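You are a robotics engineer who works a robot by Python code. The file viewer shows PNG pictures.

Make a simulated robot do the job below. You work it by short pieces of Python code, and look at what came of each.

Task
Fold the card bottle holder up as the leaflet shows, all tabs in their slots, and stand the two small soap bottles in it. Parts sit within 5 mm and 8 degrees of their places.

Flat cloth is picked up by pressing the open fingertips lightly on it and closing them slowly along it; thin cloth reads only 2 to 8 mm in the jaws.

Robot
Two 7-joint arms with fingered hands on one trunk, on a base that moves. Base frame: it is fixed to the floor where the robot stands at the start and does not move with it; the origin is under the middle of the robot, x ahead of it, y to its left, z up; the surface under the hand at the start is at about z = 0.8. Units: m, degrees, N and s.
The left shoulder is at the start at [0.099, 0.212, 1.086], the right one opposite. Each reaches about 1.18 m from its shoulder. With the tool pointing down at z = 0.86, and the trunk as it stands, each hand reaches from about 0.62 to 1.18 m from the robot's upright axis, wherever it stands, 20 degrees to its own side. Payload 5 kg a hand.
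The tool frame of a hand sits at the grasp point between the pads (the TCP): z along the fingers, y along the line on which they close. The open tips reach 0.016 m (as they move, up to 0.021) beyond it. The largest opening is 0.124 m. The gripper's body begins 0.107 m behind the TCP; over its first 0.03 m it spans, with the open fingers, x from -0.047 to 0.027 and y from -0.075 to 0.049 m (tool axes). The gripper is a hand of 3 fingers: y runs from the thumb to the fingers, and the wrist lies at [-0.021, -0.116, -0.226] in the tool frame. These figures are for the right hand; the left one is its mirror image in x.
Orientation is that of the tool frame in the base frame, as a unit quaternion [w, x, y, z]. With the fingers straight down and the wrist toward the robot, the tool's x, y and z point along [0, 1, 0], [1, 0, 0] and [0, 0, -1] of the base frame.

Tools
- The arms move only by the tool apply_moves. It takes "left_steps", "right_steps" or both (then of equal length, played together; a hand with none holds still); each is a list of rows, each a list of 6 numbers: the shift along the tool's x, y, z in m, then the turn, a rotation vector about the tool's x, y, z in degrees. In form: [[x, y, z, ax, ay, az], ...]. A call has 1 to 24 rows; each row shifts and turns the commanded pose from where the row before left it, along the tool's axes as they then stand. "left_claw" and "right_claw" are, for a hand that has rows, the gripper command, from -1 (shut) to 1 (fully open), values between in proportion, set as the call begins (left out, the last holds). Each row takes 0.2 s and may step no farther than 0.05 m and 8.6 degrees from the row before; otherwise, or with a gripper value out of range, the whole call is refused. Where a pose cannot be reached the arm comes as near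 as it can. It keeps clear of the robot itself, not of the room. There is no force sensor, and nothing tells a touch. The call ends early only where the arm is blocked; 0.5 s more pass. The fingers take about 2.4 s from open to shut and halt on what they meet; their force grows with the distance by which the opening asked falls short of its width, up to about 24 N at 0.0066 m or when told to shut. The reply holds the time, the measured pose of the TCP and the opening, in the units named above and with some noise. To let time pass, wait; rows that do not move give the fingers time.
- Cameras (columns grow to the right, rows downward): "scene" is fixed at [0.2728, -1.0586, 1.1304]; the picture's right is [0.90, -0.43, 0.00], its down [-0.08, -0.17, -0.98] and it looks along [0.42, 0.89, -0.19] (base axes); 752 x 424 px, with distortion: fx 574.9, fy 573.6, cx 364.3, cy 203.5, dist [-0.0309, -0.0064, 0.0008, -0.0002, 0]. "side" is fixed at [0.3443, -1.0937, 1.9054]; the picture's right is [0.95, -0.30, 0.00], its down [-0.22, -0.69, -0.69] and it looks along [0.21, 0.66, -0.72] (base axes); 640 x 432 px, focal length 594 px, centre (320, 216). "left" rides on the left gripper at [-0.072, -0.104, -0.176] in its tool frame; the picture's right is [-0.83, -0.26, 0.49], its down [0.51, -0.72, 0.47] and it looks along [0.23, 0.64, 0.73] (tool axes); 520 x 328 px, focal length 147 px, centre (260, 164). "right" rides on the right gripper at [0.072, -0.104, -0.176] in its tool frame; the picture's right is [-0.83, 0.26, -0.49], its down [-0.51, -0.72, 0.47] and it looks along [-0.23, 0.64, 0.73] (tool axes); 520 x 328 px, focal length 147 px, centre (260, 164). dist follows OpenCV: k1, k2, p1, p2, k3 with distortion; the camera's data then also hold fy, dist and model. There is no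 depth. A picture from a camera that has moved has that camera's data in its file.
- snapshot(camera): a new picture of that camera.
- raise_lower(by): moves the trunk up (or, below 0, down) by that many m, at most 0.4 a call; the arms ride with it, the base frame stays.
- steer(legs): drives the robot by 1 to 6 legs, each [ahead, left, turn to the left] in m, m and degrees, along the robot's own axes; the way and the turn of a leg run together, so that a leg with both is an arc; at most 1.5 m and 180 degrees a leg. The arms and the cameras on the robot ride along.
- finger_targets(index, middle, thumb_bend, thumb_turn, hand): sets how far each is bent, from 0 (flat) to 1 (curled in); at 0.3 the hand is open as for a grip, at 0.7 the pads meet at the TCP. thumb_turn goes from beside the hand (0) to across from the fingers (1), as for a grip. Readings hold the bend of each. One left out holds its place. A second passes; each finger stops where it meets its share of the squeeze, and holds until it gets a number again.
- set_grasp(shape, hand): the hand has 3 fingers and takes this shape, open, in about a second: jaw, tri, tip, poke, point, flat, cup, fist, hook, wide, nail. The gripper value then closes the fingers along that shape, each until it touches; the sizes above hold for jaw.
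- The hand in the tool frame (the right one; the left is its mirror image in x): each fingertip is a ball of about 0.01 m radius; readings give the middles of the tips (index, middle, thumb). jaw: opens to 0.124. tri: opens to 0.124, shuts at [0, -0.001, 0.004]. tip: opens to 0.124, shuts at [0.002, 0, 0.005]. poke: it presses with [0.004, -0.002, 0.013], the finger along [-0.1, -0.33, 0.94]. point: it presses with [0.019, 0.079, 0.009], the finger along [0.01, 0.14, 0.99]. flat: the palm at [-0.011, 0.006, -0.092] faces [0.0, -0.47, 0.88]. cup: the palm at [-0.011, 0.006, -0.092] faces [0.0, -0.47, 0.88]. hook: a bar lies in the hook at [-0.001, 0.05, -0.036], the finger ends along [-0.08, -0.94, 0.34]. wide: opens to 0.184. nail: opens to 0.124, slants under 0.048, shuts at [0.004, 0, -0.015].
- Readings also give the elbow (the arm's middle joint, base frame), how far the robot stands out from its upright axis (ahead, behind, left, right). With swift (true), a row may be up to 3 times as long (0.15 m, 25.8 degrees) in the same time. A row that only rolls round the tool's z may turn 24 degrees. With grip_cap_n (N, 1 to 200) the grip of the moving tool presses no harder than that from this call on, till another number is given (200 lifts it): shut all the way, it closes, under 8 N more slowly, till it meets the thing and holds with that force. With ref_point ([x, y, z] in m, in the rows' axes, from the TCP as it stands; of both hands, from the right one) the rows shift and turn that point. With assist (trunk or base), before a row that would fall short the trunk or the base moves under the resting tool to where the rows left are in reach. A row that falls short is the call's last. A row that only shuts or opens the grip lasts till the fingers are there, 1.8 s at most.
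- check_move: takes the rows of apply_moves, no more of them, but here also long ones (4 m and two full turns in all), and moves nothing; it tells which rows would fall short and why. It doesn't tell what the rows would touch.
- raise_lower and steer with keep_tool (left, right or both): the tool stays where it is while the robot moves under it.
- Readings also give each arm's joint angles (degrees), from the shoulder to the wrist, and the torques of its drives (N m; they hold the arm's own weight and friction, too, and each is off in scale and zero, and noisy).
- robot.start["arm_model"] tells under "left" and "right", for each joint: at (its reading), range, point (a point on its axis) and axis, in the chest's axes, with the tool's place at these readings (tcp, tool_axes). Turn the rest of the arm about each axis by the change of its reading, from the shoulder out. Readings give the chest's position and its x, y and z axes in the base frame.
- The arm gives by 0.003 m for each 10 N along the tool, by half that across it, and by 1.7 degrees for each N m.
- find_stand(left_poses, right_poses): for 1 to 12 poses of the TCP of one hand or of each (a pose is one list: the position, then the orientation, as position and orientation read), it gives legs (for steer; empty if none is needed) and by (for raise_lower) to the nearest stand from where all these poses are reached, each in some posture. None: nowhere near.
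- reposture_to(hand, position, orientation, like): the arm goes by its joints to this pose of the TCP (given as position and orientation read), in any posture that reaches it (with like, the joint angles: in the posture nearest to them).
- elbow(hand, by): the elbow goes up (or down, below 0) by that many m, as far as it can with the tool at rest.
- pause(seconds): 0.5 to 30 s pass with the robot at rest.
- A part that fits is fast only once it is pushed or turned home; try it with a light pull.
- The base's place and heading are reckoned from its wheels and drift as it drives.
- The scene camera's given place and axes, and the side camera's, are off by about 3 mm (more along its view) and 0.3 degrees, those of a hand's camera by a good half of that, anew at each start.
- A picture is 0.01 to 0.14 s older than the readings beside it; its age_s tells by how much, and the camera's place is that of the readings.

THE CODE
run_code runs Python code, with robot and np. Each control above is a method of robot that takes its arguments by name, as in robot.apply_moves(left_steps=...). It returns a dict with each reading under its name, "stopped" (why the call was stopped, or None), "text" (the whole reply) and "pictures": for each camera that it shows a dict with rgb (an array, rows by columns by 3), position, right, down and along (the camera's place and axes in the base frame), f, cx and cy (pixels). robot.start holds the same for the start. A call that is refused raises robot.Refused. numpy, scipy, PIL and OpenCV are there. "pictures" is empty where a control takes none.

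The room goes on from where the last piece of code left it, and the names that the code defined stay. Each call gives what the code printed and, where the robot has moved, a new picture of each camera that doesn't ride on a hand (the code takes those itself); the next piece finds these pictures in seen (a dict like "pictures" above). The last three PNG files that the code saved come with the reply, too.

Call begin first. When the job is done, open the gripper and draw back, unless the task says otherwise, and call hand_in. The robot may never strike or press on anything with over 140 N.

Request:
begin()

```text
The code runs in /workdir/runs/start0.
t: 0.0
left_position: [0.6607, 0.2128, 1.0965]
left_orientation: [0.0, 0.707, 0.707, 0.0]
left_grip_width: 0.1241
left_shape: jaw
left_bend: [0.3, 0.3, 0.3, 0.97]
left_fingertips: [[-0.0091, 0.0709, 0.0041], [0.0162, 0.0714, 0.0045], [-0.0004, -0.0719, 0.0015]]
left_joint angles: [111.1, 46.8, -36.5, 122.8, 65.9, -114.9, 54.4]
left_joint torques: [30.0, 6.12, 15.61, -0.96, -0.91, 0.98, 0.41]
left_elbow: [0.4388, 0.5487, 1.0242]
right_position: [0.5679, -0.6913, 1.0243]
right_orientation: [-0.001, 0.707, 0.707, 0.001]
right_grip_width: 0.1236
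right_shape: jaw
right_bend: [0.3, 0.3, 0.3, 0.97]
right_fingertips: [[0.0093, 0.0708, 0.0033], [-0.0156, 0.072, 0.0054], [0.0001, -0.0714, 0.0023]]
right_joint angles: [20.5, 75.3, 51.6, 102.2, 80.9, -89.9, 0.5]
right_joint torques: [14.93, 39.32, 14.6, 1.21, 0.25, 1.29, 0.21]
right_elbow: [0.0959, -0.6821, 0.9926]
trunk travel left (down, up): [-0.275, 0.288]
robot x, y, heading: [0.0003, 0.0029, 0.3]
stands out: [0.756, 0.297, 0.64, 0.787]
chest position: [0.0836, -0.0013, 1.0985]
chest axes: [[0.8074, 0.0, -0.59], [0.0, 1.0, 0.0], [0.59, 0.0, 0.8074]]
at 0 s; pictures: scene, side
```

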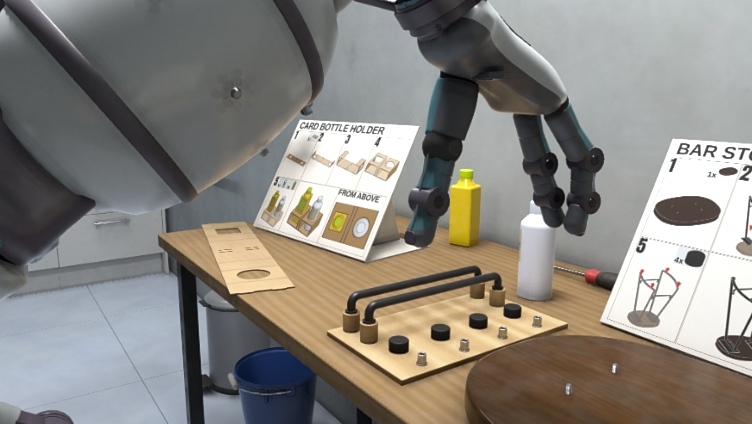

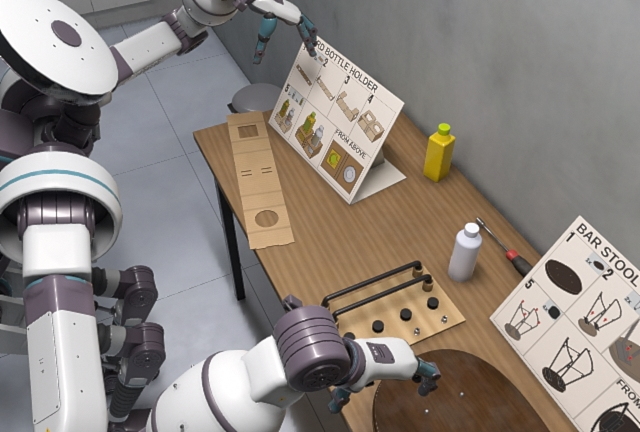

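```python
from PIL import Image
import cv2, time
print(robot.start.keys())
print(robot.start['pictures'].keys())
for k,v in robot.start['pictures'].items():
    print(k,{a:b for a,b in v.items() if a!='rgb'})
print(robot.start['arm_model'])
def save(img,name,scale=1,box=None):
    if isinstance(img,dict): img=img['rgb']
    im=Image.fromarray(np.asarray(img).astype(np.uint8))
    if box: im=im.crop(box)
    if scale!=1: im=im.resize((int(im.width*scale),int(im.height*scale)),Image.LANCZOS)
    im.save(name)
r=robot.snapshot(camera='left')
print(r.keys()); print(r['text'])
L=r['pictures']['left']
save(L,'l.png',2)
save(robot.start['pictures']['scene'],'s.png',5,(240,105,440,275))
save(robot.start['pictures']['side'],'s2.png',4,(200,20,440,260))
```

```text
dict_keys(['stopped', 'text', 't', 'left_position', 'left_orientation', 'left_grip_width', 'left_shape', 'left_bend', 'left_fingertips', 'left_joint angles', 'left_joint torques', 'left_elbow', 'right_position', 'right_orientation', 'right_grip_width', 'right_shape', 'right_bend', 'right_fingertips', 'right_joint angles', 'right_joint torques', 'right_elbow', 'trunk travel left (down, up)', 'robot x, y, heading', 'stands out', 'chest position', 'chest axes', 'pictures', 'arm_model'])
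dict_keys(['scene', 'right', 'left', 'side'])
scene {'position': array([ 0.2728, -1.0586,  1.1304]), 'right': array([ 0.9023, -0.4311,  0.    ]), 'down': array([-0.0802, -0.1679, -0.9825]), 'along': array([ 0.4235,  0.8865, -0.1861]), 'f': 574.9, 'cx': 364.3, 'cy': 203.5, 'fy': 573.6, 'dist': array([-0.0309, -0.0064,  0.0008, -0.0002,  0.    ]), 'model': 'radial', 'age_s': 0.1}
right {'position': array([ 0.4647, -0.62  ,  1.2017]), 'right': array([ 0.2617, -0.8303,  0.4922]), 'down': array([-0.7211, -0.5071, -0.4719]), 'along': array([ 0.6415, -0.2314, -0.7315]), 'f': 146.9, 'cx': 260.0, 'cy': 164.0, 'age_s': 0.096}
left {'position': array([0.5551, 0.1399, 1.2723]), 'right': array([-0.2621, -0.8302, -0.4921]), 'down': array([-0.7222,  0.5069, -0.4705]), 'along': array([ 0.6401,  0.232 , -0.7325]), 'f': 146.9, 'cx': 260.0, 'cy': 164.0, 'age_s': 0.085}
side {'position': array([ 0.3443, -1.0937,  1.9054]), 'right': array([ 0.9535, -0.3015,  0.    ]), 'down': array([-0.2181, -0.6897, -0.6904]), 'along': array([ 0.2082,  0.6583, -0.7234]), 'f': 593.5, 'cx': 320.0, 'cy': 216.0, 'age_s': 0.094}
{'left': {'at': [111.11, 46.79, -36.46, 122.82, 65.89, -114.93, 54.42], 'range': [[-66.0, 170.0], [-23.0, 147.0], [-147.0, 147.0], [2.0, 144.0], [-164.0, 164.0], [-115.0, 115.0], [-172.0, 172.0]], 'point': [[0.02, 0.1279, 0.0], [0.02, 0.2117, 0.0], [0.1117, 0.3163, 0.0354], [0.3297, 0.5458, 0.1505], [0.3159, 0.4557, 0.2643], [0.2408, 0.2344, 0.4529], [0.2934, 0.2344, 0.4369]], 'axis': [[0.0, -1.0, 0.0], [-0.3601, 0.0, 0.9329], [-0.6387, -0.7288, -0.2466], [0.7609, -0.5507, -0.3433], [0.25, 0.737, -0.628], [-0.2358, -0.5827, -0.7777], [-0.957, -0.0001, 0.2902]], 'slides': [False, False, False, False, False, False, False], 'tcp': [0.4673, 0.213, 0.3391], 'tool_axes': [[-0.0004, 1.0, -0.0011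], [0.8077, 0.001, 0.5896], [0.5896, -0.0006, -0.8077]]}, 'right': {'at': [20.52, 75.28, 51.57, 102.2, 80.9, -89.95, 0.54], 'range': [[-66.0, 170.0], [-23.0, 147.0], [-147.0, 147.0], [2.0, 144.0], [-164.0, 164.0], [-115.0, 115.0], [-172.0, 172.0]], 'point': [[0.02, -0.128, 0.0], [0.02, -0.2117, 0.0], [0.0328, -0.3506, -0.0342], [0.074, -0.6816, -0.0805], [0.1205, -0.7157, 0.0534], [0.2078, -0.7127, 0.3407], [0.2604, -0.7127, 0.3248]], 'axis': [[0.0, -1.0, 0.0], [-0.9365, 0.0, -0.3506], [0.0891, -0.9672, -0.2379], [-0.9444, -0.1579, 0.2883], [0.2905, 0.0098, 0.9568], [0.0027, -1.0, 0.0095], [0.9571, -0.0002, -0.2896]], 'slides': [False, False, False, False, False, False, False], 'tcp': [0.4343, -0.6914, 0.227], 'tool_axes': [[0.0001, 1.0, -0.0004], [0.8073, 0.0002, 0.5901], [0.5901, -0.0004, -0.8073]]}}
dict_keys(['stopped', 'text', 'taken', 'pictures'])
taken
at 0 s; pictures: l.png, s.png, s2.png
```

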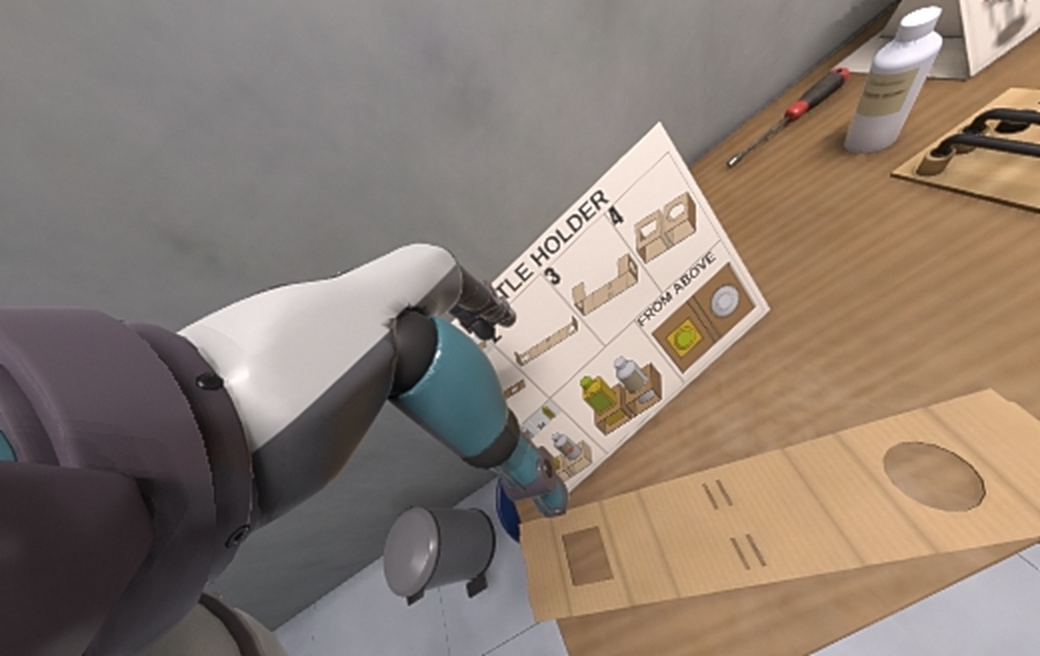

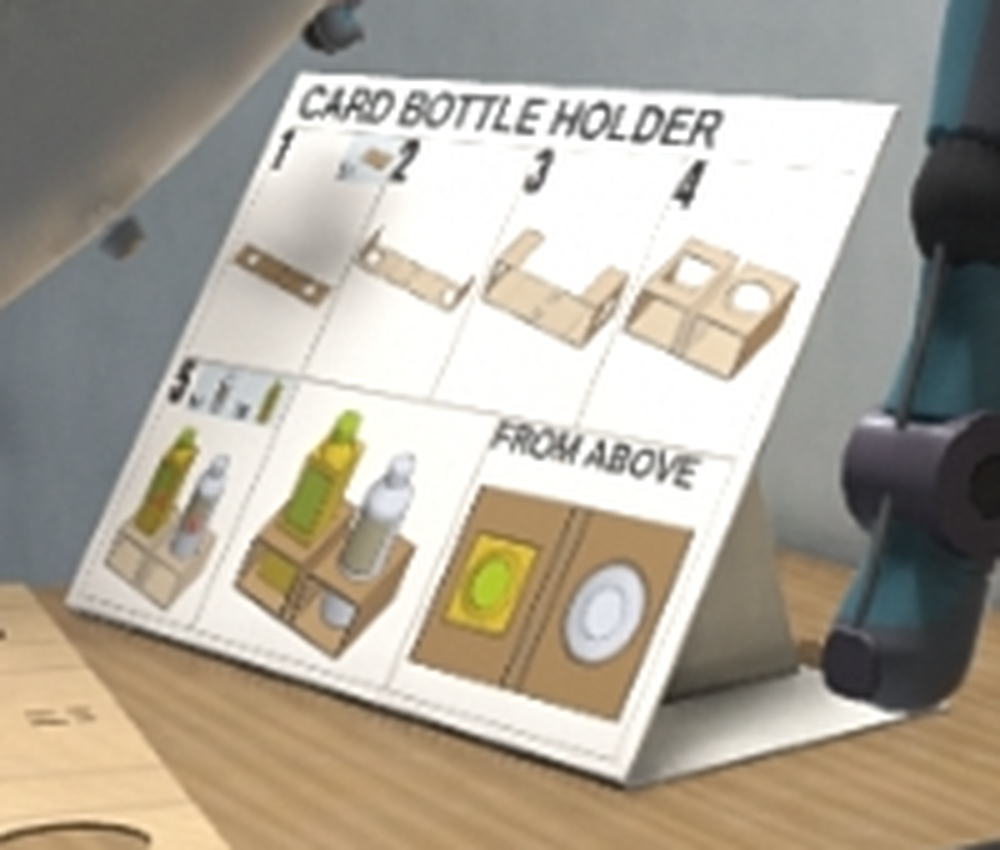

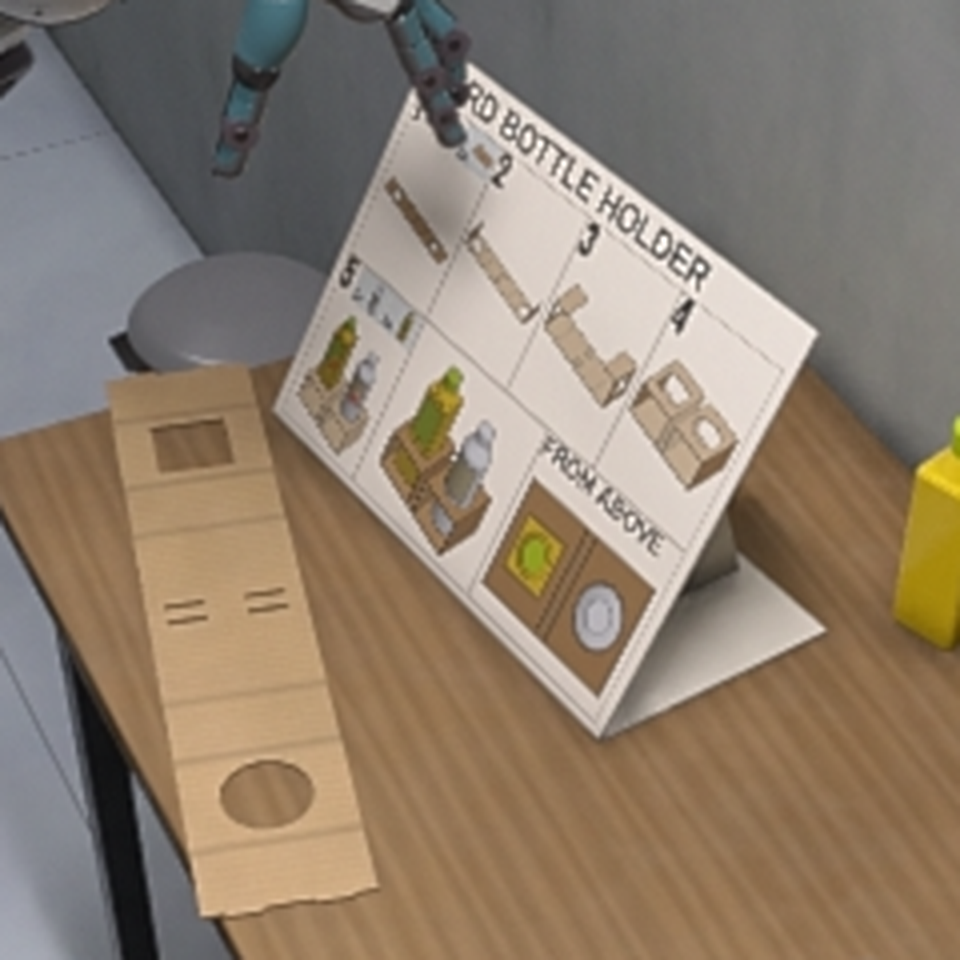

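```python
from scipy.spatial.transform import Rotation as Rot
def proj(cam,P):
    P=np.atleast_2d(np.asarray(P,float))
    d=P-cam['position']
    x=d@cam['right']; y=d@cam['down']; z=d@cam['along']
    x=x/z; y=y/z
    if 'dist' in cam:
        k1,k2,p1,p2,k3=cam['dist']
        r2=x*x+y*y
        f=1+k1*r2+k2*r2*r2+k3*r2**3
        x,y=x*f+2*p1*x*y+p2*(r2+2*x*x), y*f+p1*(r2+2*y*y)+2*p2*x*y
    return np.stack([cam['f']*x+cam['cx'],cam.get('fy',cam['f'])*y+cam['cy']],1)
def ray(cam,u,v):
    x=(u-cam['cx'])/cam['f']; y=(v-cam['cy'])/cam.get('fy',cam['f'])
    if 'dist' in cam:
        K=np.eye(3)
        p=cv2.undistortPoints(np.array([[[x,y]]],float),K,np.array(cam['dist'],float))
        x,y=p[0,0]
    d=x*cam['right']+y*cam['down']+cam['along']
    return d/np.linalg.norm(d)
def onz(cam,u,v,z):
    d=ray(cam,u,v); t=(z-cam['position'][2])/d[2]
    return cam['position']+t*d
def tri(obs):
    A=np.zeros((3,3));b=np.zeros(3)
    for cam,u,v in obs:
        d=ray(cam,u,v); M=np.eye(3)-np.outer(d,d); A+=M; b+=M@cam['position']
    p=np.linalg.solve(A,b)
    res=[np.linalg.norm(np.cross(p-cam['position'],ray(cam,u,v))) for cam,u,v in obs]
    return p,res
def ortho(cam,x0,x1,y0,y1,z,ppm=2000):
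    # top view: x up, y left
    xs=np.arange(x1,x0,-1/ppm); ys=np.arange(y1,y0,-1/ppm)
    X,Y=np.meshgrid(xs,ys,indexing='ij')
    P=np.stack([X.ravel(),Y.ravel(),np.full(X.size,z)],1)
    uv=proj(cam,P).astype(np.float32)
    return cv2.remap(cam['rgb'],uv[:,0].reshape(X.shape)-0.5,uv[:,1].reshape(X.shape)-0.5,cv2.INTER_CUBIC)
S0=robot.start['pictures']
sc,sd,L0,R0=S0['scene'],S0['side'],S0['left'],S0['right']
save(sc,'s.png',6,(150,205,310,305))
save(L0,'l.png',4,(240,180,520,328))
save(R0,'r.png',2)
```

```text
at 0 s; pictures: s.png, l.png, r.png
```

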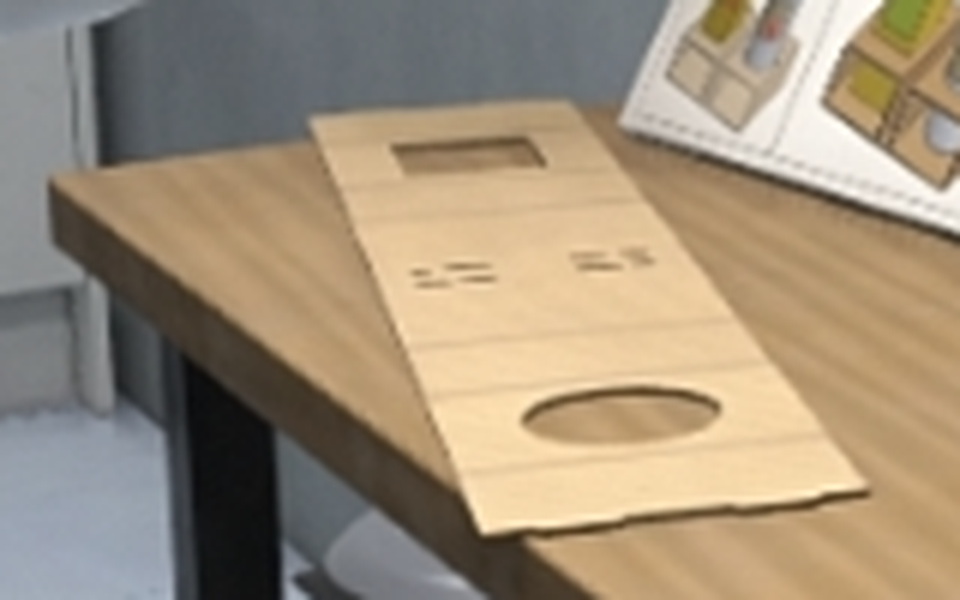

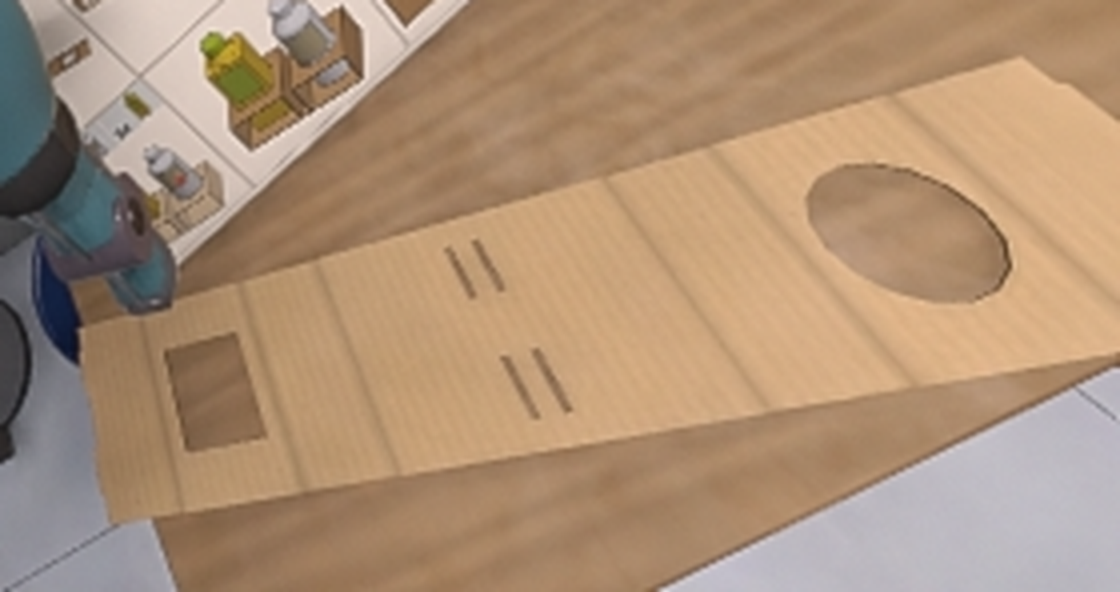

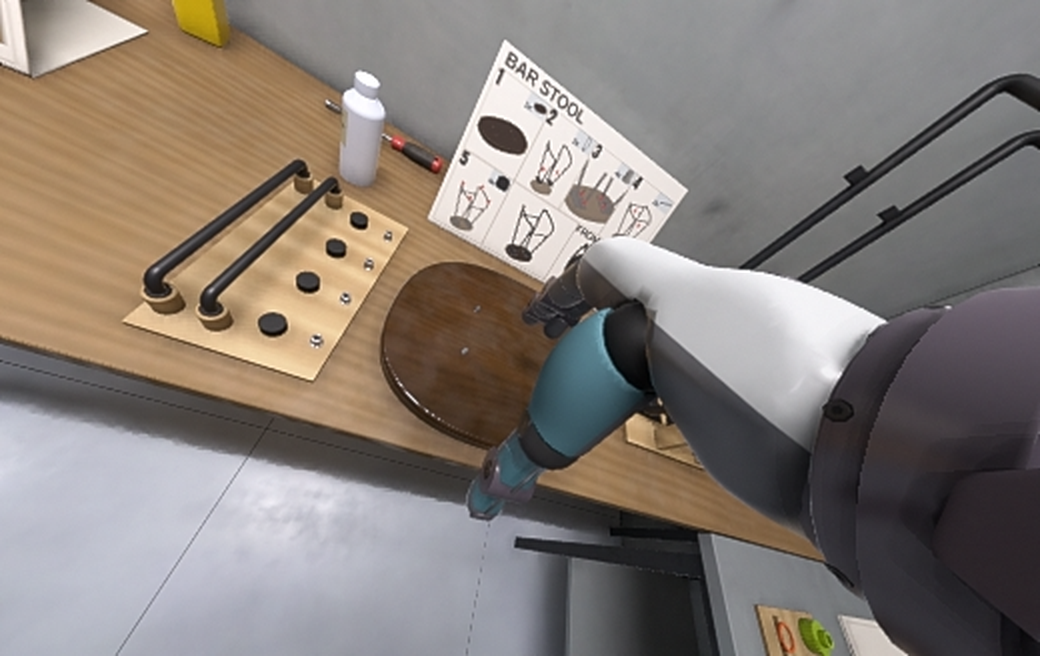

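```python
# near right corner (far side), etc
print(tri([(sc,150+868/6,205+489/6),(sd,200+378/4,20+886/4),(L0,240+1022/4,180+58/4)]))
print(tri([(sc,150+310/6,205+117/6),(sd,200+108/4,20+383/4),(L0,240+112/4,180+522/4)]))
print(tri([(sc,150+482/6,205+533/6),(sd,200+202/4,20+916/4)]))
print(tri([(sc,150+622/6,205+415/6),(sd,200+267/4,20+793/4),(L0,240+906/4,180+228/4)]))
save(ortho(sd,0.4,1.2,-0.6,0.55,0.80,1000),'o1.png')
save(ortho(L0,0.4,0.9,-0.2,0.55,0.80,1500),'o2.png')
```

```text
(array([ 0.57506032, -0.15005655,  0.80172649]), [np.float64(0.0026735448626590895), np.float64(0.0026761865461041915), np.float64(0.0010611151550959908)])
(array([0.51678803, 0.4026425 , 0.80447342]), [np.float64(0.0043807298716727), np.float64(0.0031939167547516928), np.float64(0.0025086614194101214)])
(array([ 0.46431192, -0.14817858,  0.80682254]), [np.float64(0.0018034774362895322), np.float64(0.0018034774362894524)])
(array([ 0.52892745, -0.05410116,  0.8030436 ]), [np.float64(0.0028902478460058573), np.float64(0.0022338450544945277), np.float64(0.0015954236264229672)])
at 0 s; pictures: o1.png, o2.png
```

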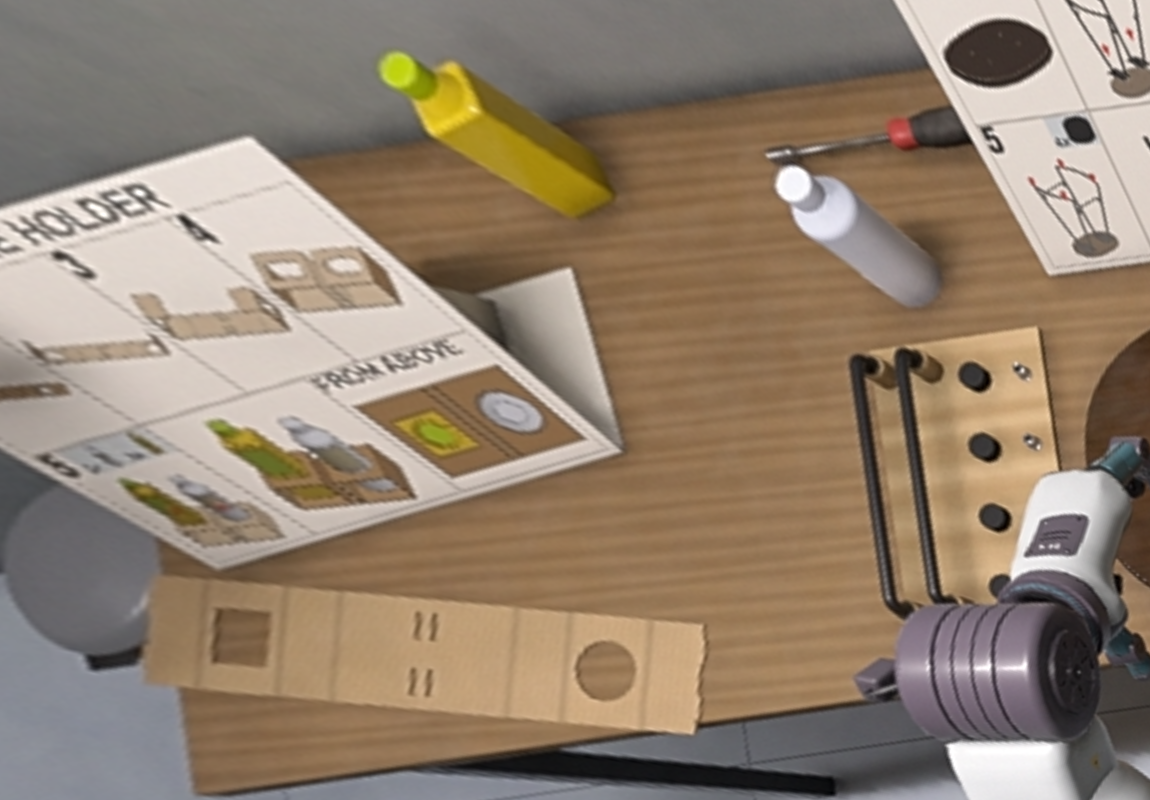

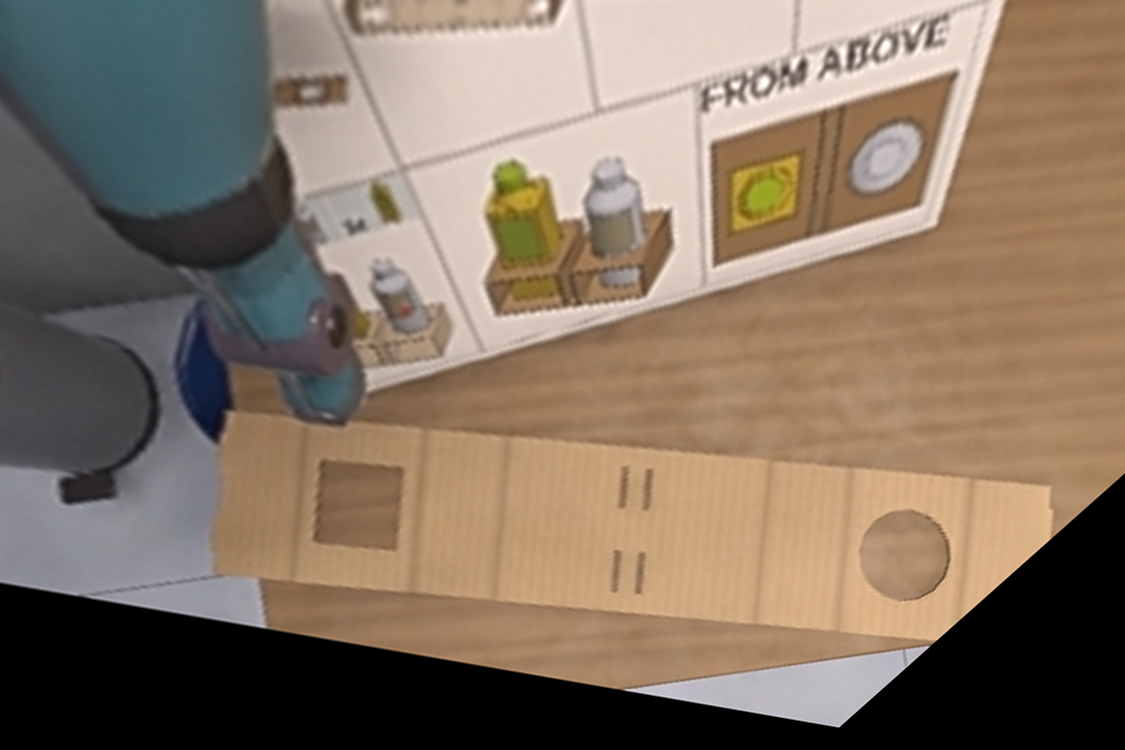

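```python
TR=tri([(sc,240+899/5,105+104/5),(sd,200+817/4,20+334/4),(L0,659/2,122/2)]);print(TR)
BR=tri([(sc,240+627/5,105+783/5),(sd,200+600/4,20+738/4),(L0,770/2,309/2)]);print(BR)
BL=tri([(sc,240+66/5,105+607/5),(sd,200+274/4,20+411/4)]);print(BL)
TL=BL[0]+TR[0]-BR[0]; print(TL)
def rect(cam,O,U,V,w,h):
    a,b=np.meshgrid(np.linspace(0,1,w),np.linspace(0,1,h))
    P=O+a.ravel()[:,None]*U+b.ravel()[:,None]*V
    uv=proj(cam,P).astype(np.float32)
    return cv2.remap(cam['rgb'],uv[:,0].reshape(a.shape)-.5,uv[:,1].reshape(a.shape)-.5,cv2.INTER_CUBIC)
U=BR[0]-BL[0];V=BR[0]-TR[0]
print(np.linalg.norm(U),np.linalg.norm(V))
save(rect(sc,TL,U,V,1260,900),'a.png');save(rect(sd,TL,U,V,1260,900),'b.png');save(rect(L0,TL,U,V,1260,900),'c.png')
```

```text
(array([ 0.89113452, -0.03099043,  1.06474468]), [np.float64(0.003089074212580191), np.float64(0.002521980679568382), np.float64(0.0017773497025948832)])
(array([ 0.74818231, -0.07259944,  0.8043323 ]), [np.float64(0.0023333739075839504), np.float64(0.0024566355839826235), np.float64(0.0009101839108118396)])
(array([0.62769316, 0.32374   , 0.80666701]), [np.float64(0.0021480077274215557), np.float64(0.0021480077274215414)])
[0.77064537 0.36534901 1.06707939]
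0.41425600366981896 0.2999687504329055
at 0 s; pictures: a.png, b.png, c.png
```

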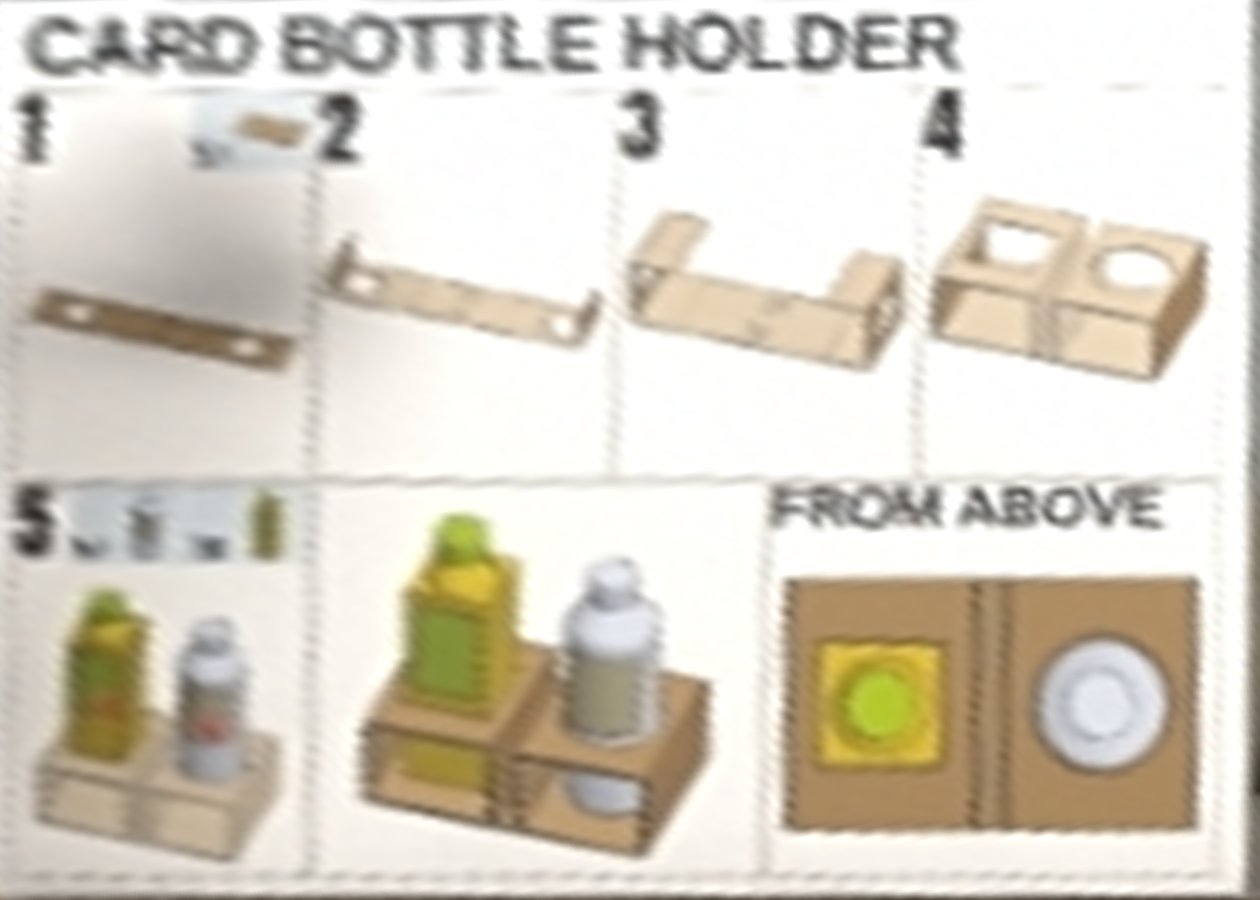

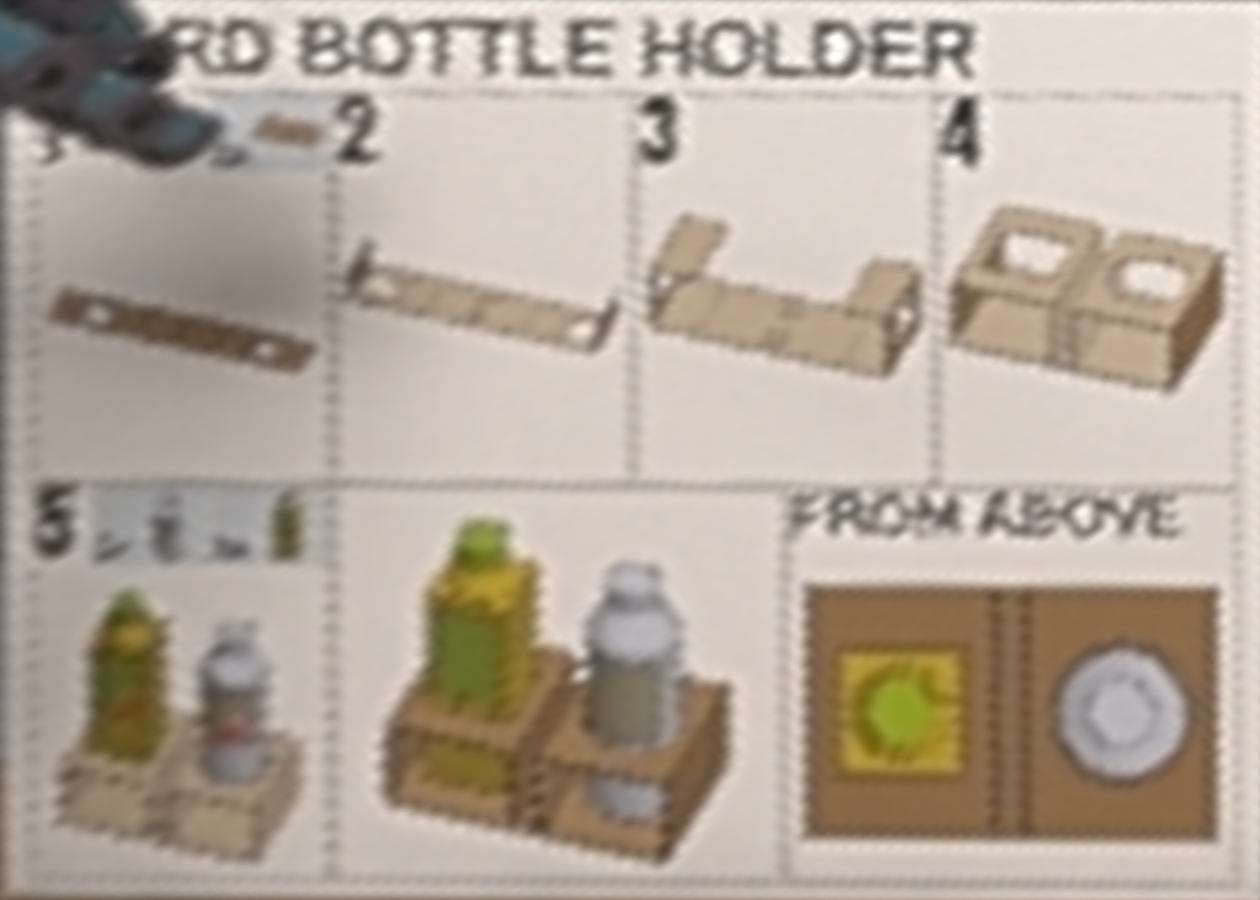

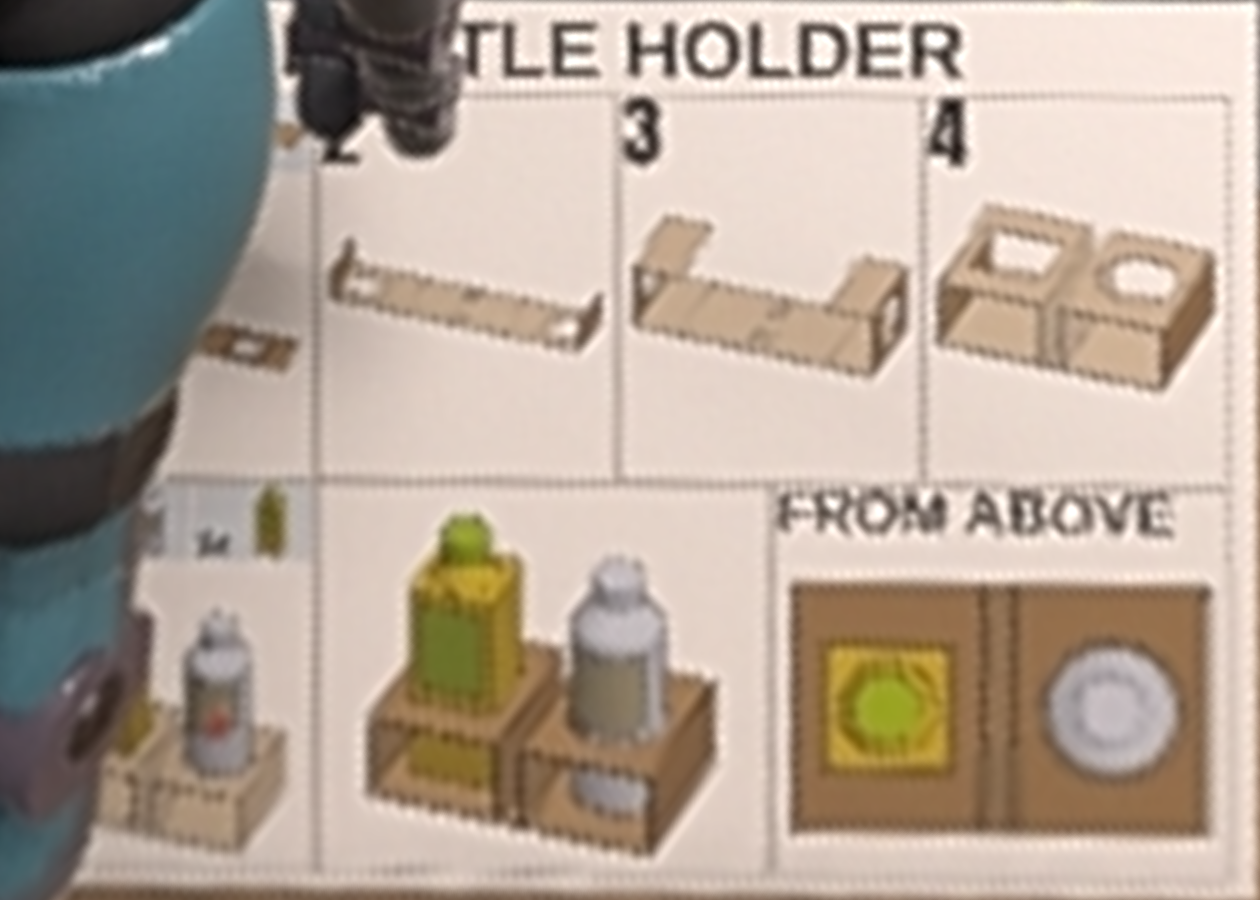

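```python
lib = r'''
import numpy as np, cv2
from PIL import Image
from scipy.spatial.transform import Rotation as Rot
from scipy.optimize import least_squares
def q2R(q): return Rot.from_quat([q[1],q[2],q[3],q[0]]).as_matrix()
def R2q(R):
    q=Rot.from_matrix(R).as_quat(); return [float(q[3]),float(q[0]),float(q[1]),float(q[2])]
def rv(v): return Rot.from_rotvec(np.radians(np.asarray(v,float))).as_matrix()
def unit(v):
    v=np.asarray(v,float); return v/np.linalg.norm(v)
def rax(a,deg): return rv(unit(a)*deg)
def ang(R1,R2): return np.degrees(Rot.from_matrix(R1.T@R2).magnitude())
AM=robot.start['arm_model']
def fk_chest(h,q,allj=False):
    m=AM[h]; R=np.eye(3); t=np.zeros(3); pts=[]; axs=[]
    for i in range(7):
        a=unit(m['axis'][i]); p=np.array(m['point'][i])
        pts.append(R@p+t); axs.append(R@a)
        th=np.radians(q[i]-m['at'][i]); K=np.array([[0,-a[2],a[1]],[a[2],0,-a[0]],[-a[1],a[0],0]])
        Ri=np.eye(3)+np.sin(th)*K+(1-np.cos(th))*K@K
        t=R@(p-Ri@p)+t; R=R@Ri
    P=R@np.array(m['tcp'])+t; Rt=R@np.array(m['tool_axes']).T
    if allj: return P,Rt,np.array(pts),np.array(axs)
    return P,Rt
def chest(r): return np.array(r['chest position']),np.array(r['chest axes']).T
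def fk(h,q,ch,allj=False):
    o=fk_chest(h,q,allj); c,C=ch
    if allj: return c+C@o[0],C@o[1],c+o[2]@C.T,o[3]@C.T
    return c+C@o[0],C@o[1]
def ik(h,P,R,ch,q0,margin=2,iters=60,wn=0.0):
    rg=np.array(AM[h]['range']); lo=rg[:,0]+margin; hi=rg[:,1]-margin
    q=np.clip(np.array(q0,float),lo,hi)
    for it in range(iters):
        p,Rt,pts,axs=fk(h,q,ch,True)
        e=np.r_[P-p,0.3*Rot.from_matrix(R@Rt.T).as_rotvec()]
        if np.linalg.norm(e)<2e-4: break
        J=np.vstack([np.cross(axs,p-pts).T,0.3*axs.T])
        free=np.ones(7,bool)
        for k in range(3):
            Jf=J*free
            dq=np.degrees(Jf.T@np.linalg.solve(Jf@Jf.T+1e-4*np.eye(6),e))
            bad=((q<=lo)&(dq<0))|((q>=hi)&(dq>0))
            if not bad.any(): break
            free&=~bad
        mx=np.abs(dq).max()
        if mx>20: dq*=20/mx
        q=np.clip(q+dq,lo,hi)
    return q,np.linalg.norm(e)
'''
open('lib1.py','w').write(lib); exec(lib)
np.set_printoptions(precision=4,suppress=True,linewidth=160)
st=robot.start
for h in ('left','right'):
    print(fk(h,st[h+'_joint angles'],chest(st),True), st[h+'_position'])
r=robot.check_move(right_steps=[[0,0,-0.1,0,0,0]])
print(r)
```

```text
(array([0.6611, 0.2117, 1.0962]), array([[-0.0006,  1.    , -0.0012],
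       [ 1.    ,  0.0006, -0.0004],
       [-0.0004, -0.0012, -1.    ]]), array([[0.0997, 0.1266, 1.0867],
       [0.0997, 0.2104, 1.0867],
       [0.1947, 0.315 , 1.0612],
       [0.4385, 0.5445, 1.0254],
       [0.4947, 0.4544, 1.1254],
       [0.5455, 0.2331, 1.3218],
       [0.5785, 0.2331, 1.2779]]), array([[ 0.    , -1.    ,  0.    ],
       [ 0.2598,  0.    ,  0.9656],
       [-0.6611, -0.729 ,  0.1778],
       [ 0.4113, -0.5503, -0.7266],
       [-0.1695,  0.7372, -0.6541],
       [-0.6496, -0.5827, -0.4883],
       [-0.6009, -0.0001,  0.7993]])) [0.6607, 0.2128, 1.0965]
(array([ 0.5684, -0.6928,  1.0259]), array([[-0.0007,  1.    ,  0.0012],
       [ 1.    ,  0.0007, -0.0012],
       [-0.0012,  0.0012, -1.    ]]), array([[ 0.0997, -0.1293,  1.0867],
       [ 0.0997, -0.213 ,  1.0867],
       [ 0.0899, -0.3519,  1.0516],
       [ 0.0959, -0.6829,  0.99  ],
       [ 0.2124, -0.717 ,  1.0707],
       [ 0.4523, -0.714 ,  1.2512],
       [ 0.4855, -0.714 ,  1.2074]]), array([[ 0.    , -1.    ,  0.    ],
       [-0.9629,  0.    ,  0.2698],
       [-0.0684, -0.9673, -0.2443],
       [-0.5926, -0.1576,  0.79  ],
       [ 0.799 ,  0.01  ,  0.6013],
       [ 0.0077, -0.9999,  0.0065],
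       [ 0.6027, -0.0005, -0.7979]])) [0.5679, -0.6913, 1.0243]
{'stopped': None, 'text': 'every row is in reach\nright fingertips at the last pose, as now bent (base frame): [[0.638, -0.682, 1.121], [0.639, -0.707, 1.12], [0.495, -0.691, 1.123]]', 'every row is in reach': '', 'right fingertips at the last pose, as now bent (base frame)': [[0.638, -0.682, 1.121], [0.639, -0.707, 1.12], [0.495, -0.691, 1.123]], 'pictures': {}}
at 0 s; pictures: scene, side
```

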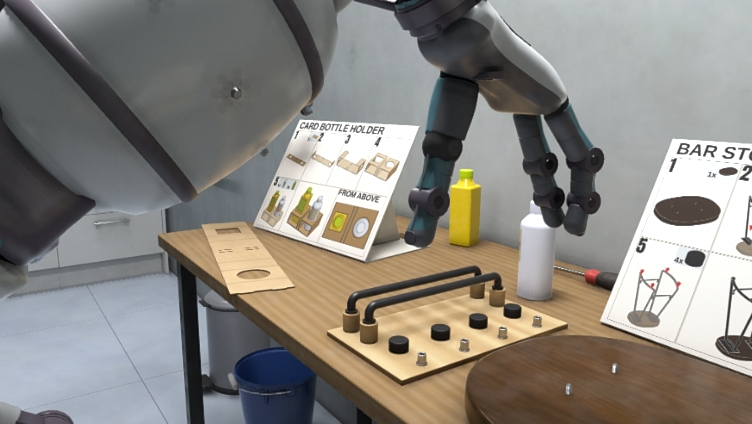

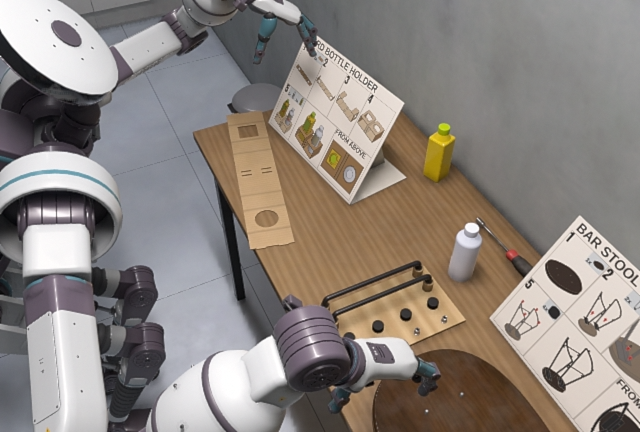

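```python
lib = r'''
last=dict(robot.start)
cmd={h:(np.array(last[h+'_position']),q2R(last[h+'_orientation'])) for h in ('left','right')}
def upd(r):
    for k,v in r.items():
        if k not in ('pictures','text'): last[k]=v
    if r.get('stopped'): print('STOPPED:',r['stopped'])
    return r
def meas(h): return np.array(last[h+'_position']),q2R(last[h+'_orientation'])
def sync(h=None):
    for k in ([h] if h else ['left','right']): cmd[k]=meas(k)
def snap(c): return robot.snapshot(camera=c)['pictures'][c]
def tips(h):
    P,R=meas(h); return P+np.array(last[h+'_fingertips'])@R.T
def show(h):
    P,R=meas(h); Pc,Rc=cmd[h]
    print(h,'P',P,'err mm',np.round((P-Pc)*1000,1),'rot',np.round(np.degrees(Rot.from_matrix(R@Rc.T).as_rotvec()),1),'w',last[h+'_grip_width'],'q',last[h+'_joint angles'])
def interp(a,b,n):
    v=Rot.from_matrix(b[1]@a[1].T).as_rotvec()
    return [(a[0]+(b[0]-a[0])*k/n,Rot.from_rotvec(v*k/n).as_matrix()@a[1]) for k in range(1,n+1)]
def line(a,b,ds=0.03,da=6):
    n=int(max(1,np.ceil(np.linalg.norm(b[0]-a[0])/ds),np.ceil(ang(a[1],b[1])/da)))
    return interp(a,b,n)
def rows_of(start,path):
    out=[];P,R=start
    for P2,R2 in path:
        out.append([float(x) for x in np.r_[R.T@(P2-P),np.degrees(Rot.from_matrix(R.T@R2).as_rotvec())]]); P,R=P2,R2
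    return out
def play(left=None,right=None,quiet=False,**kw):
    paths={h:list(p) for h,p in (('left',left),('right',right)) if p}
    n=max(len(p) for p in paths.values())
    for h in paths: paths[h]+= [paths[h][-1]]*(n-len(paths[h]))
    for i in range(0,n,24):
        a=dict(kw)
        for h,p in paths.items(): a[h+'_steps']=rows_of(cmd[h],p[i:i+24])
        r=upd(robot.apply_moves(**a))
        for h,p in paths.items(): cmd[h]=p[i:i+24][-1]
        if r.get('stopped') or 'short' in r['text']:
            print(r['text'])
            for h in paths: show(h); sync(h)
            raise RuntimeError('move stopped')
    if not quiet:
        for h in paths: show(h)
    return r
def go(h,P=None,R=None,d=None,ds=0.03,da=6,**kw):
    P0,R0=cmd[h]
    P=P0 if P is None else np.array(P,float)
    if d is not None: P=P+np.array(d,float)
    R=R0 if R is None else R
    return play(**{h:line(cmd[h],(P,R),ds,da)},**kw)
def claw(h,v,n=1,**kw):
    return play(**{h:[cmd[h]]*n,h+'_claw':v},**kw)
def chk(h,path,start=None):
    r=robot.check_move(**{h+'_steps':rows_of(start or cmd[h],path)}); print(r['text']); return r
def mosaic(ims,name,cols=None,scale=1):
    ims=[i['rgb'] if isinstance(i,dict) else i for i in ims]
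    cols=cols or len(ims); H=max(i.shape[0] for i in ims); W=max(i.shape[1] for i in ims)
    rws=-(-len(ims)//cols); M=np.zeros((H*rws,W*cols,3),np.uint8)
    for k,i in enumerate(ims): M[(k//cols)*H:(k//cols)*H+i.shape[0],(k%cols)*W:(k%cols)*W+i.shape[1]]=i
    save(M,name,scale)
'''
open('lib2.py','w').write(lib); exec(lib)
ims=[];ims2=[]
def sh(tag):
    s=snap('scene'); ims.append(s['rgb'][0:270,380:640]); ims2.append(snap('right')['rgb'][80:300,190:420])
    print(tag,last['right_fingertips'],last['right_bend'],last['right_grip_width'])
sh('open')
r=claw('right',-1,n=12); print(r['text']); sh('jaw shut')
upd(robot.set_grasp(shape='nail',hand='right')); sh('nail open')
claw('right',-0.5,n=10); sh('nail -0.5')
claw('right',-1,n=6); sh('nail shut')
upd(robot.set_grasp(shape='tip',hand='right')); claw('right',-1,n=12); sh('tip shut')
upd(robot.set_grasp(shape='poke',hand='right')); sh('poke')
upd(robot.set_grasp(shape='point',hand='right')); sh('point')
mosaic(ims,'a.png',4,1.6); mosaic(ims2,'b.png',4,1.6)
```

```text
open [[0.0093, 0.0708, 0.0033], [-0.0156, 0.072, 0.0054], [0.0001, -0.0714, 0.0023]] [0.3, 0.3, 0.3, 0.97] 0.1236
right P [ 0.5679 -0.6913  1.0243] err mm [0. 0. 0.] rot [0. 0. 0.] w 0.0 q [20.5, 75.3, 51.6, 102.2, 80.9, -90.0, 0.5]
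t: 6.8
left_position: [0.6607, 0.2128, 1.0965]
left_orientation: [0.0, 0.707, 0.707, 0.0]
left_grip_width: 0.1241
left_shape: jaw
left_bend: [0.3, 0.3, 0.3, 0.97]
left_fingertips: [[-0.0091, 0.0709, 0.0041], [0.0162, 0.0714, 0.0045], [-0.0004, -0.0719, 0.0015]]
left_joint angles: [111.1, 46.8, -36.5, 122.8, 65.9, -114.9, 54.4]
left_joint torques: [30.24, 6.31, 15.49, -1.15, -0.96, 1.19, 0.43]
left_elbow: [0.4388, 0.5487, 1.0242]
right_position: [0.5679, -0.6913, 1.0243]
right_orientation: [-0.001, 0.707, 0.707, 0.001]
right_grip_width: 0.0
right_shape: jaw
right_bend: [0.71, 0.72, 0.71, 1.0]
right_fingertips: [[0.0071, 0.0049, 0.0048], [-0.0162, 0.0006, 0.003], [-0.0013, -0.0071, 0.0025]]
right_joint angles: [20.5, 75.3, 51.6, 102.2, 80.9, -90.0, 0.5]
right_joint torques: [13.75, 38.89, 15.56, 1.03, 0.22, 1.18, 0.21]
right_elbow: [0.0959, -0.6821, 0.9926]
right joints allow a turn about the tool's z of: [200.0, -160.0]
trunk travel left (down, up): [-0.275, 0.288]
robot x, y, heading: [0.0003, 0.0029, 0.3]
stands out: [0.756, 0.297, 0.64, 0.787]
chest position: [0.0836, -0.0013, 1.0985]
chest axes: [[0.8074, 0.0, -0.59], [0.0, 1.0, 0.0], [0.59, 0.0, 0.8074]]
jaw shut [[0.0071, 0.0049, 0.0048], [-0.0162, 0.0006, 0.003], [-0.0013, -0.0071, 0.0025]] [0.71, 0.72, 0.71, 1.0] 0.0
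nail open [[0.0006, 0.063, 0.0052], [-0.0131, -0.0061, -0.0536], [-0.0009, -0.067, 0.0016]] [0.33, 0.92, 0.34, 0.98] 0.1125
right P [ 0.5679 -0.6913  1.0243] err mm [0. 0. 0.] rot [0. 0. 0.] w 0.0316 q [20.5, 75.3, 51.6, 102.2, 80.9, -89.9, 0.5]
nail -0.5 [[0.0037, 0.0258, -0.0154], [-0.0137, -0.0039, -0.0567], [0.0026, -0.0262, -0.0174]] [0.71, 0.93, 0.5, 1.0] 0.0316
right P [ 0.5679 -0.6913  1.0243] err mm [0. 0. 0.] rot [0. 0. 0.] w 0.0 q [20.5, 75.3, 51.6, 102.2, 80.9, -89.9, 0.5]
nail shut [[0.0078, 0.0063, -0.0137], [-0.0132, -0.0047, -0.0678], [0.0027, -0.0086, -0.0168]] [0.76, 0.99, 0.55, 1.0] 0.0
right P [ 0.5679 -0.6913  1.0243] err mm [0. 0. 0.] rot [0. 0. 0.] w 0.0002 q [20.5, 75.3, 51.6, 102.2, 80.9, -89.9, 0.5]
tip shut [[0.0043, 0.0046, 0.0055], [-0.0114, -0.0033, -0.072], [-0.0014, -0.0083, 0.003]] [0.7, 1.0, 0.7, 1.0] 0.0002
poke [[0.0043, 0.0046, 0.0055], [-0.0127, -0.0041, -0.0502], [0.0158, -0.0005, -0.044]] [0.7, 0.9, 1.0, 0.91] 0.0002
point [[0.0196, 0.0786, -0.0007], [-0.0128, -0.0101, -0.063], [0.0246, 0.0407, -0.0342]] [0.27, 0.96, 0.99, 0.63] 0.0002
at 25 s; pictures: scene, side, a.png, b.png
```

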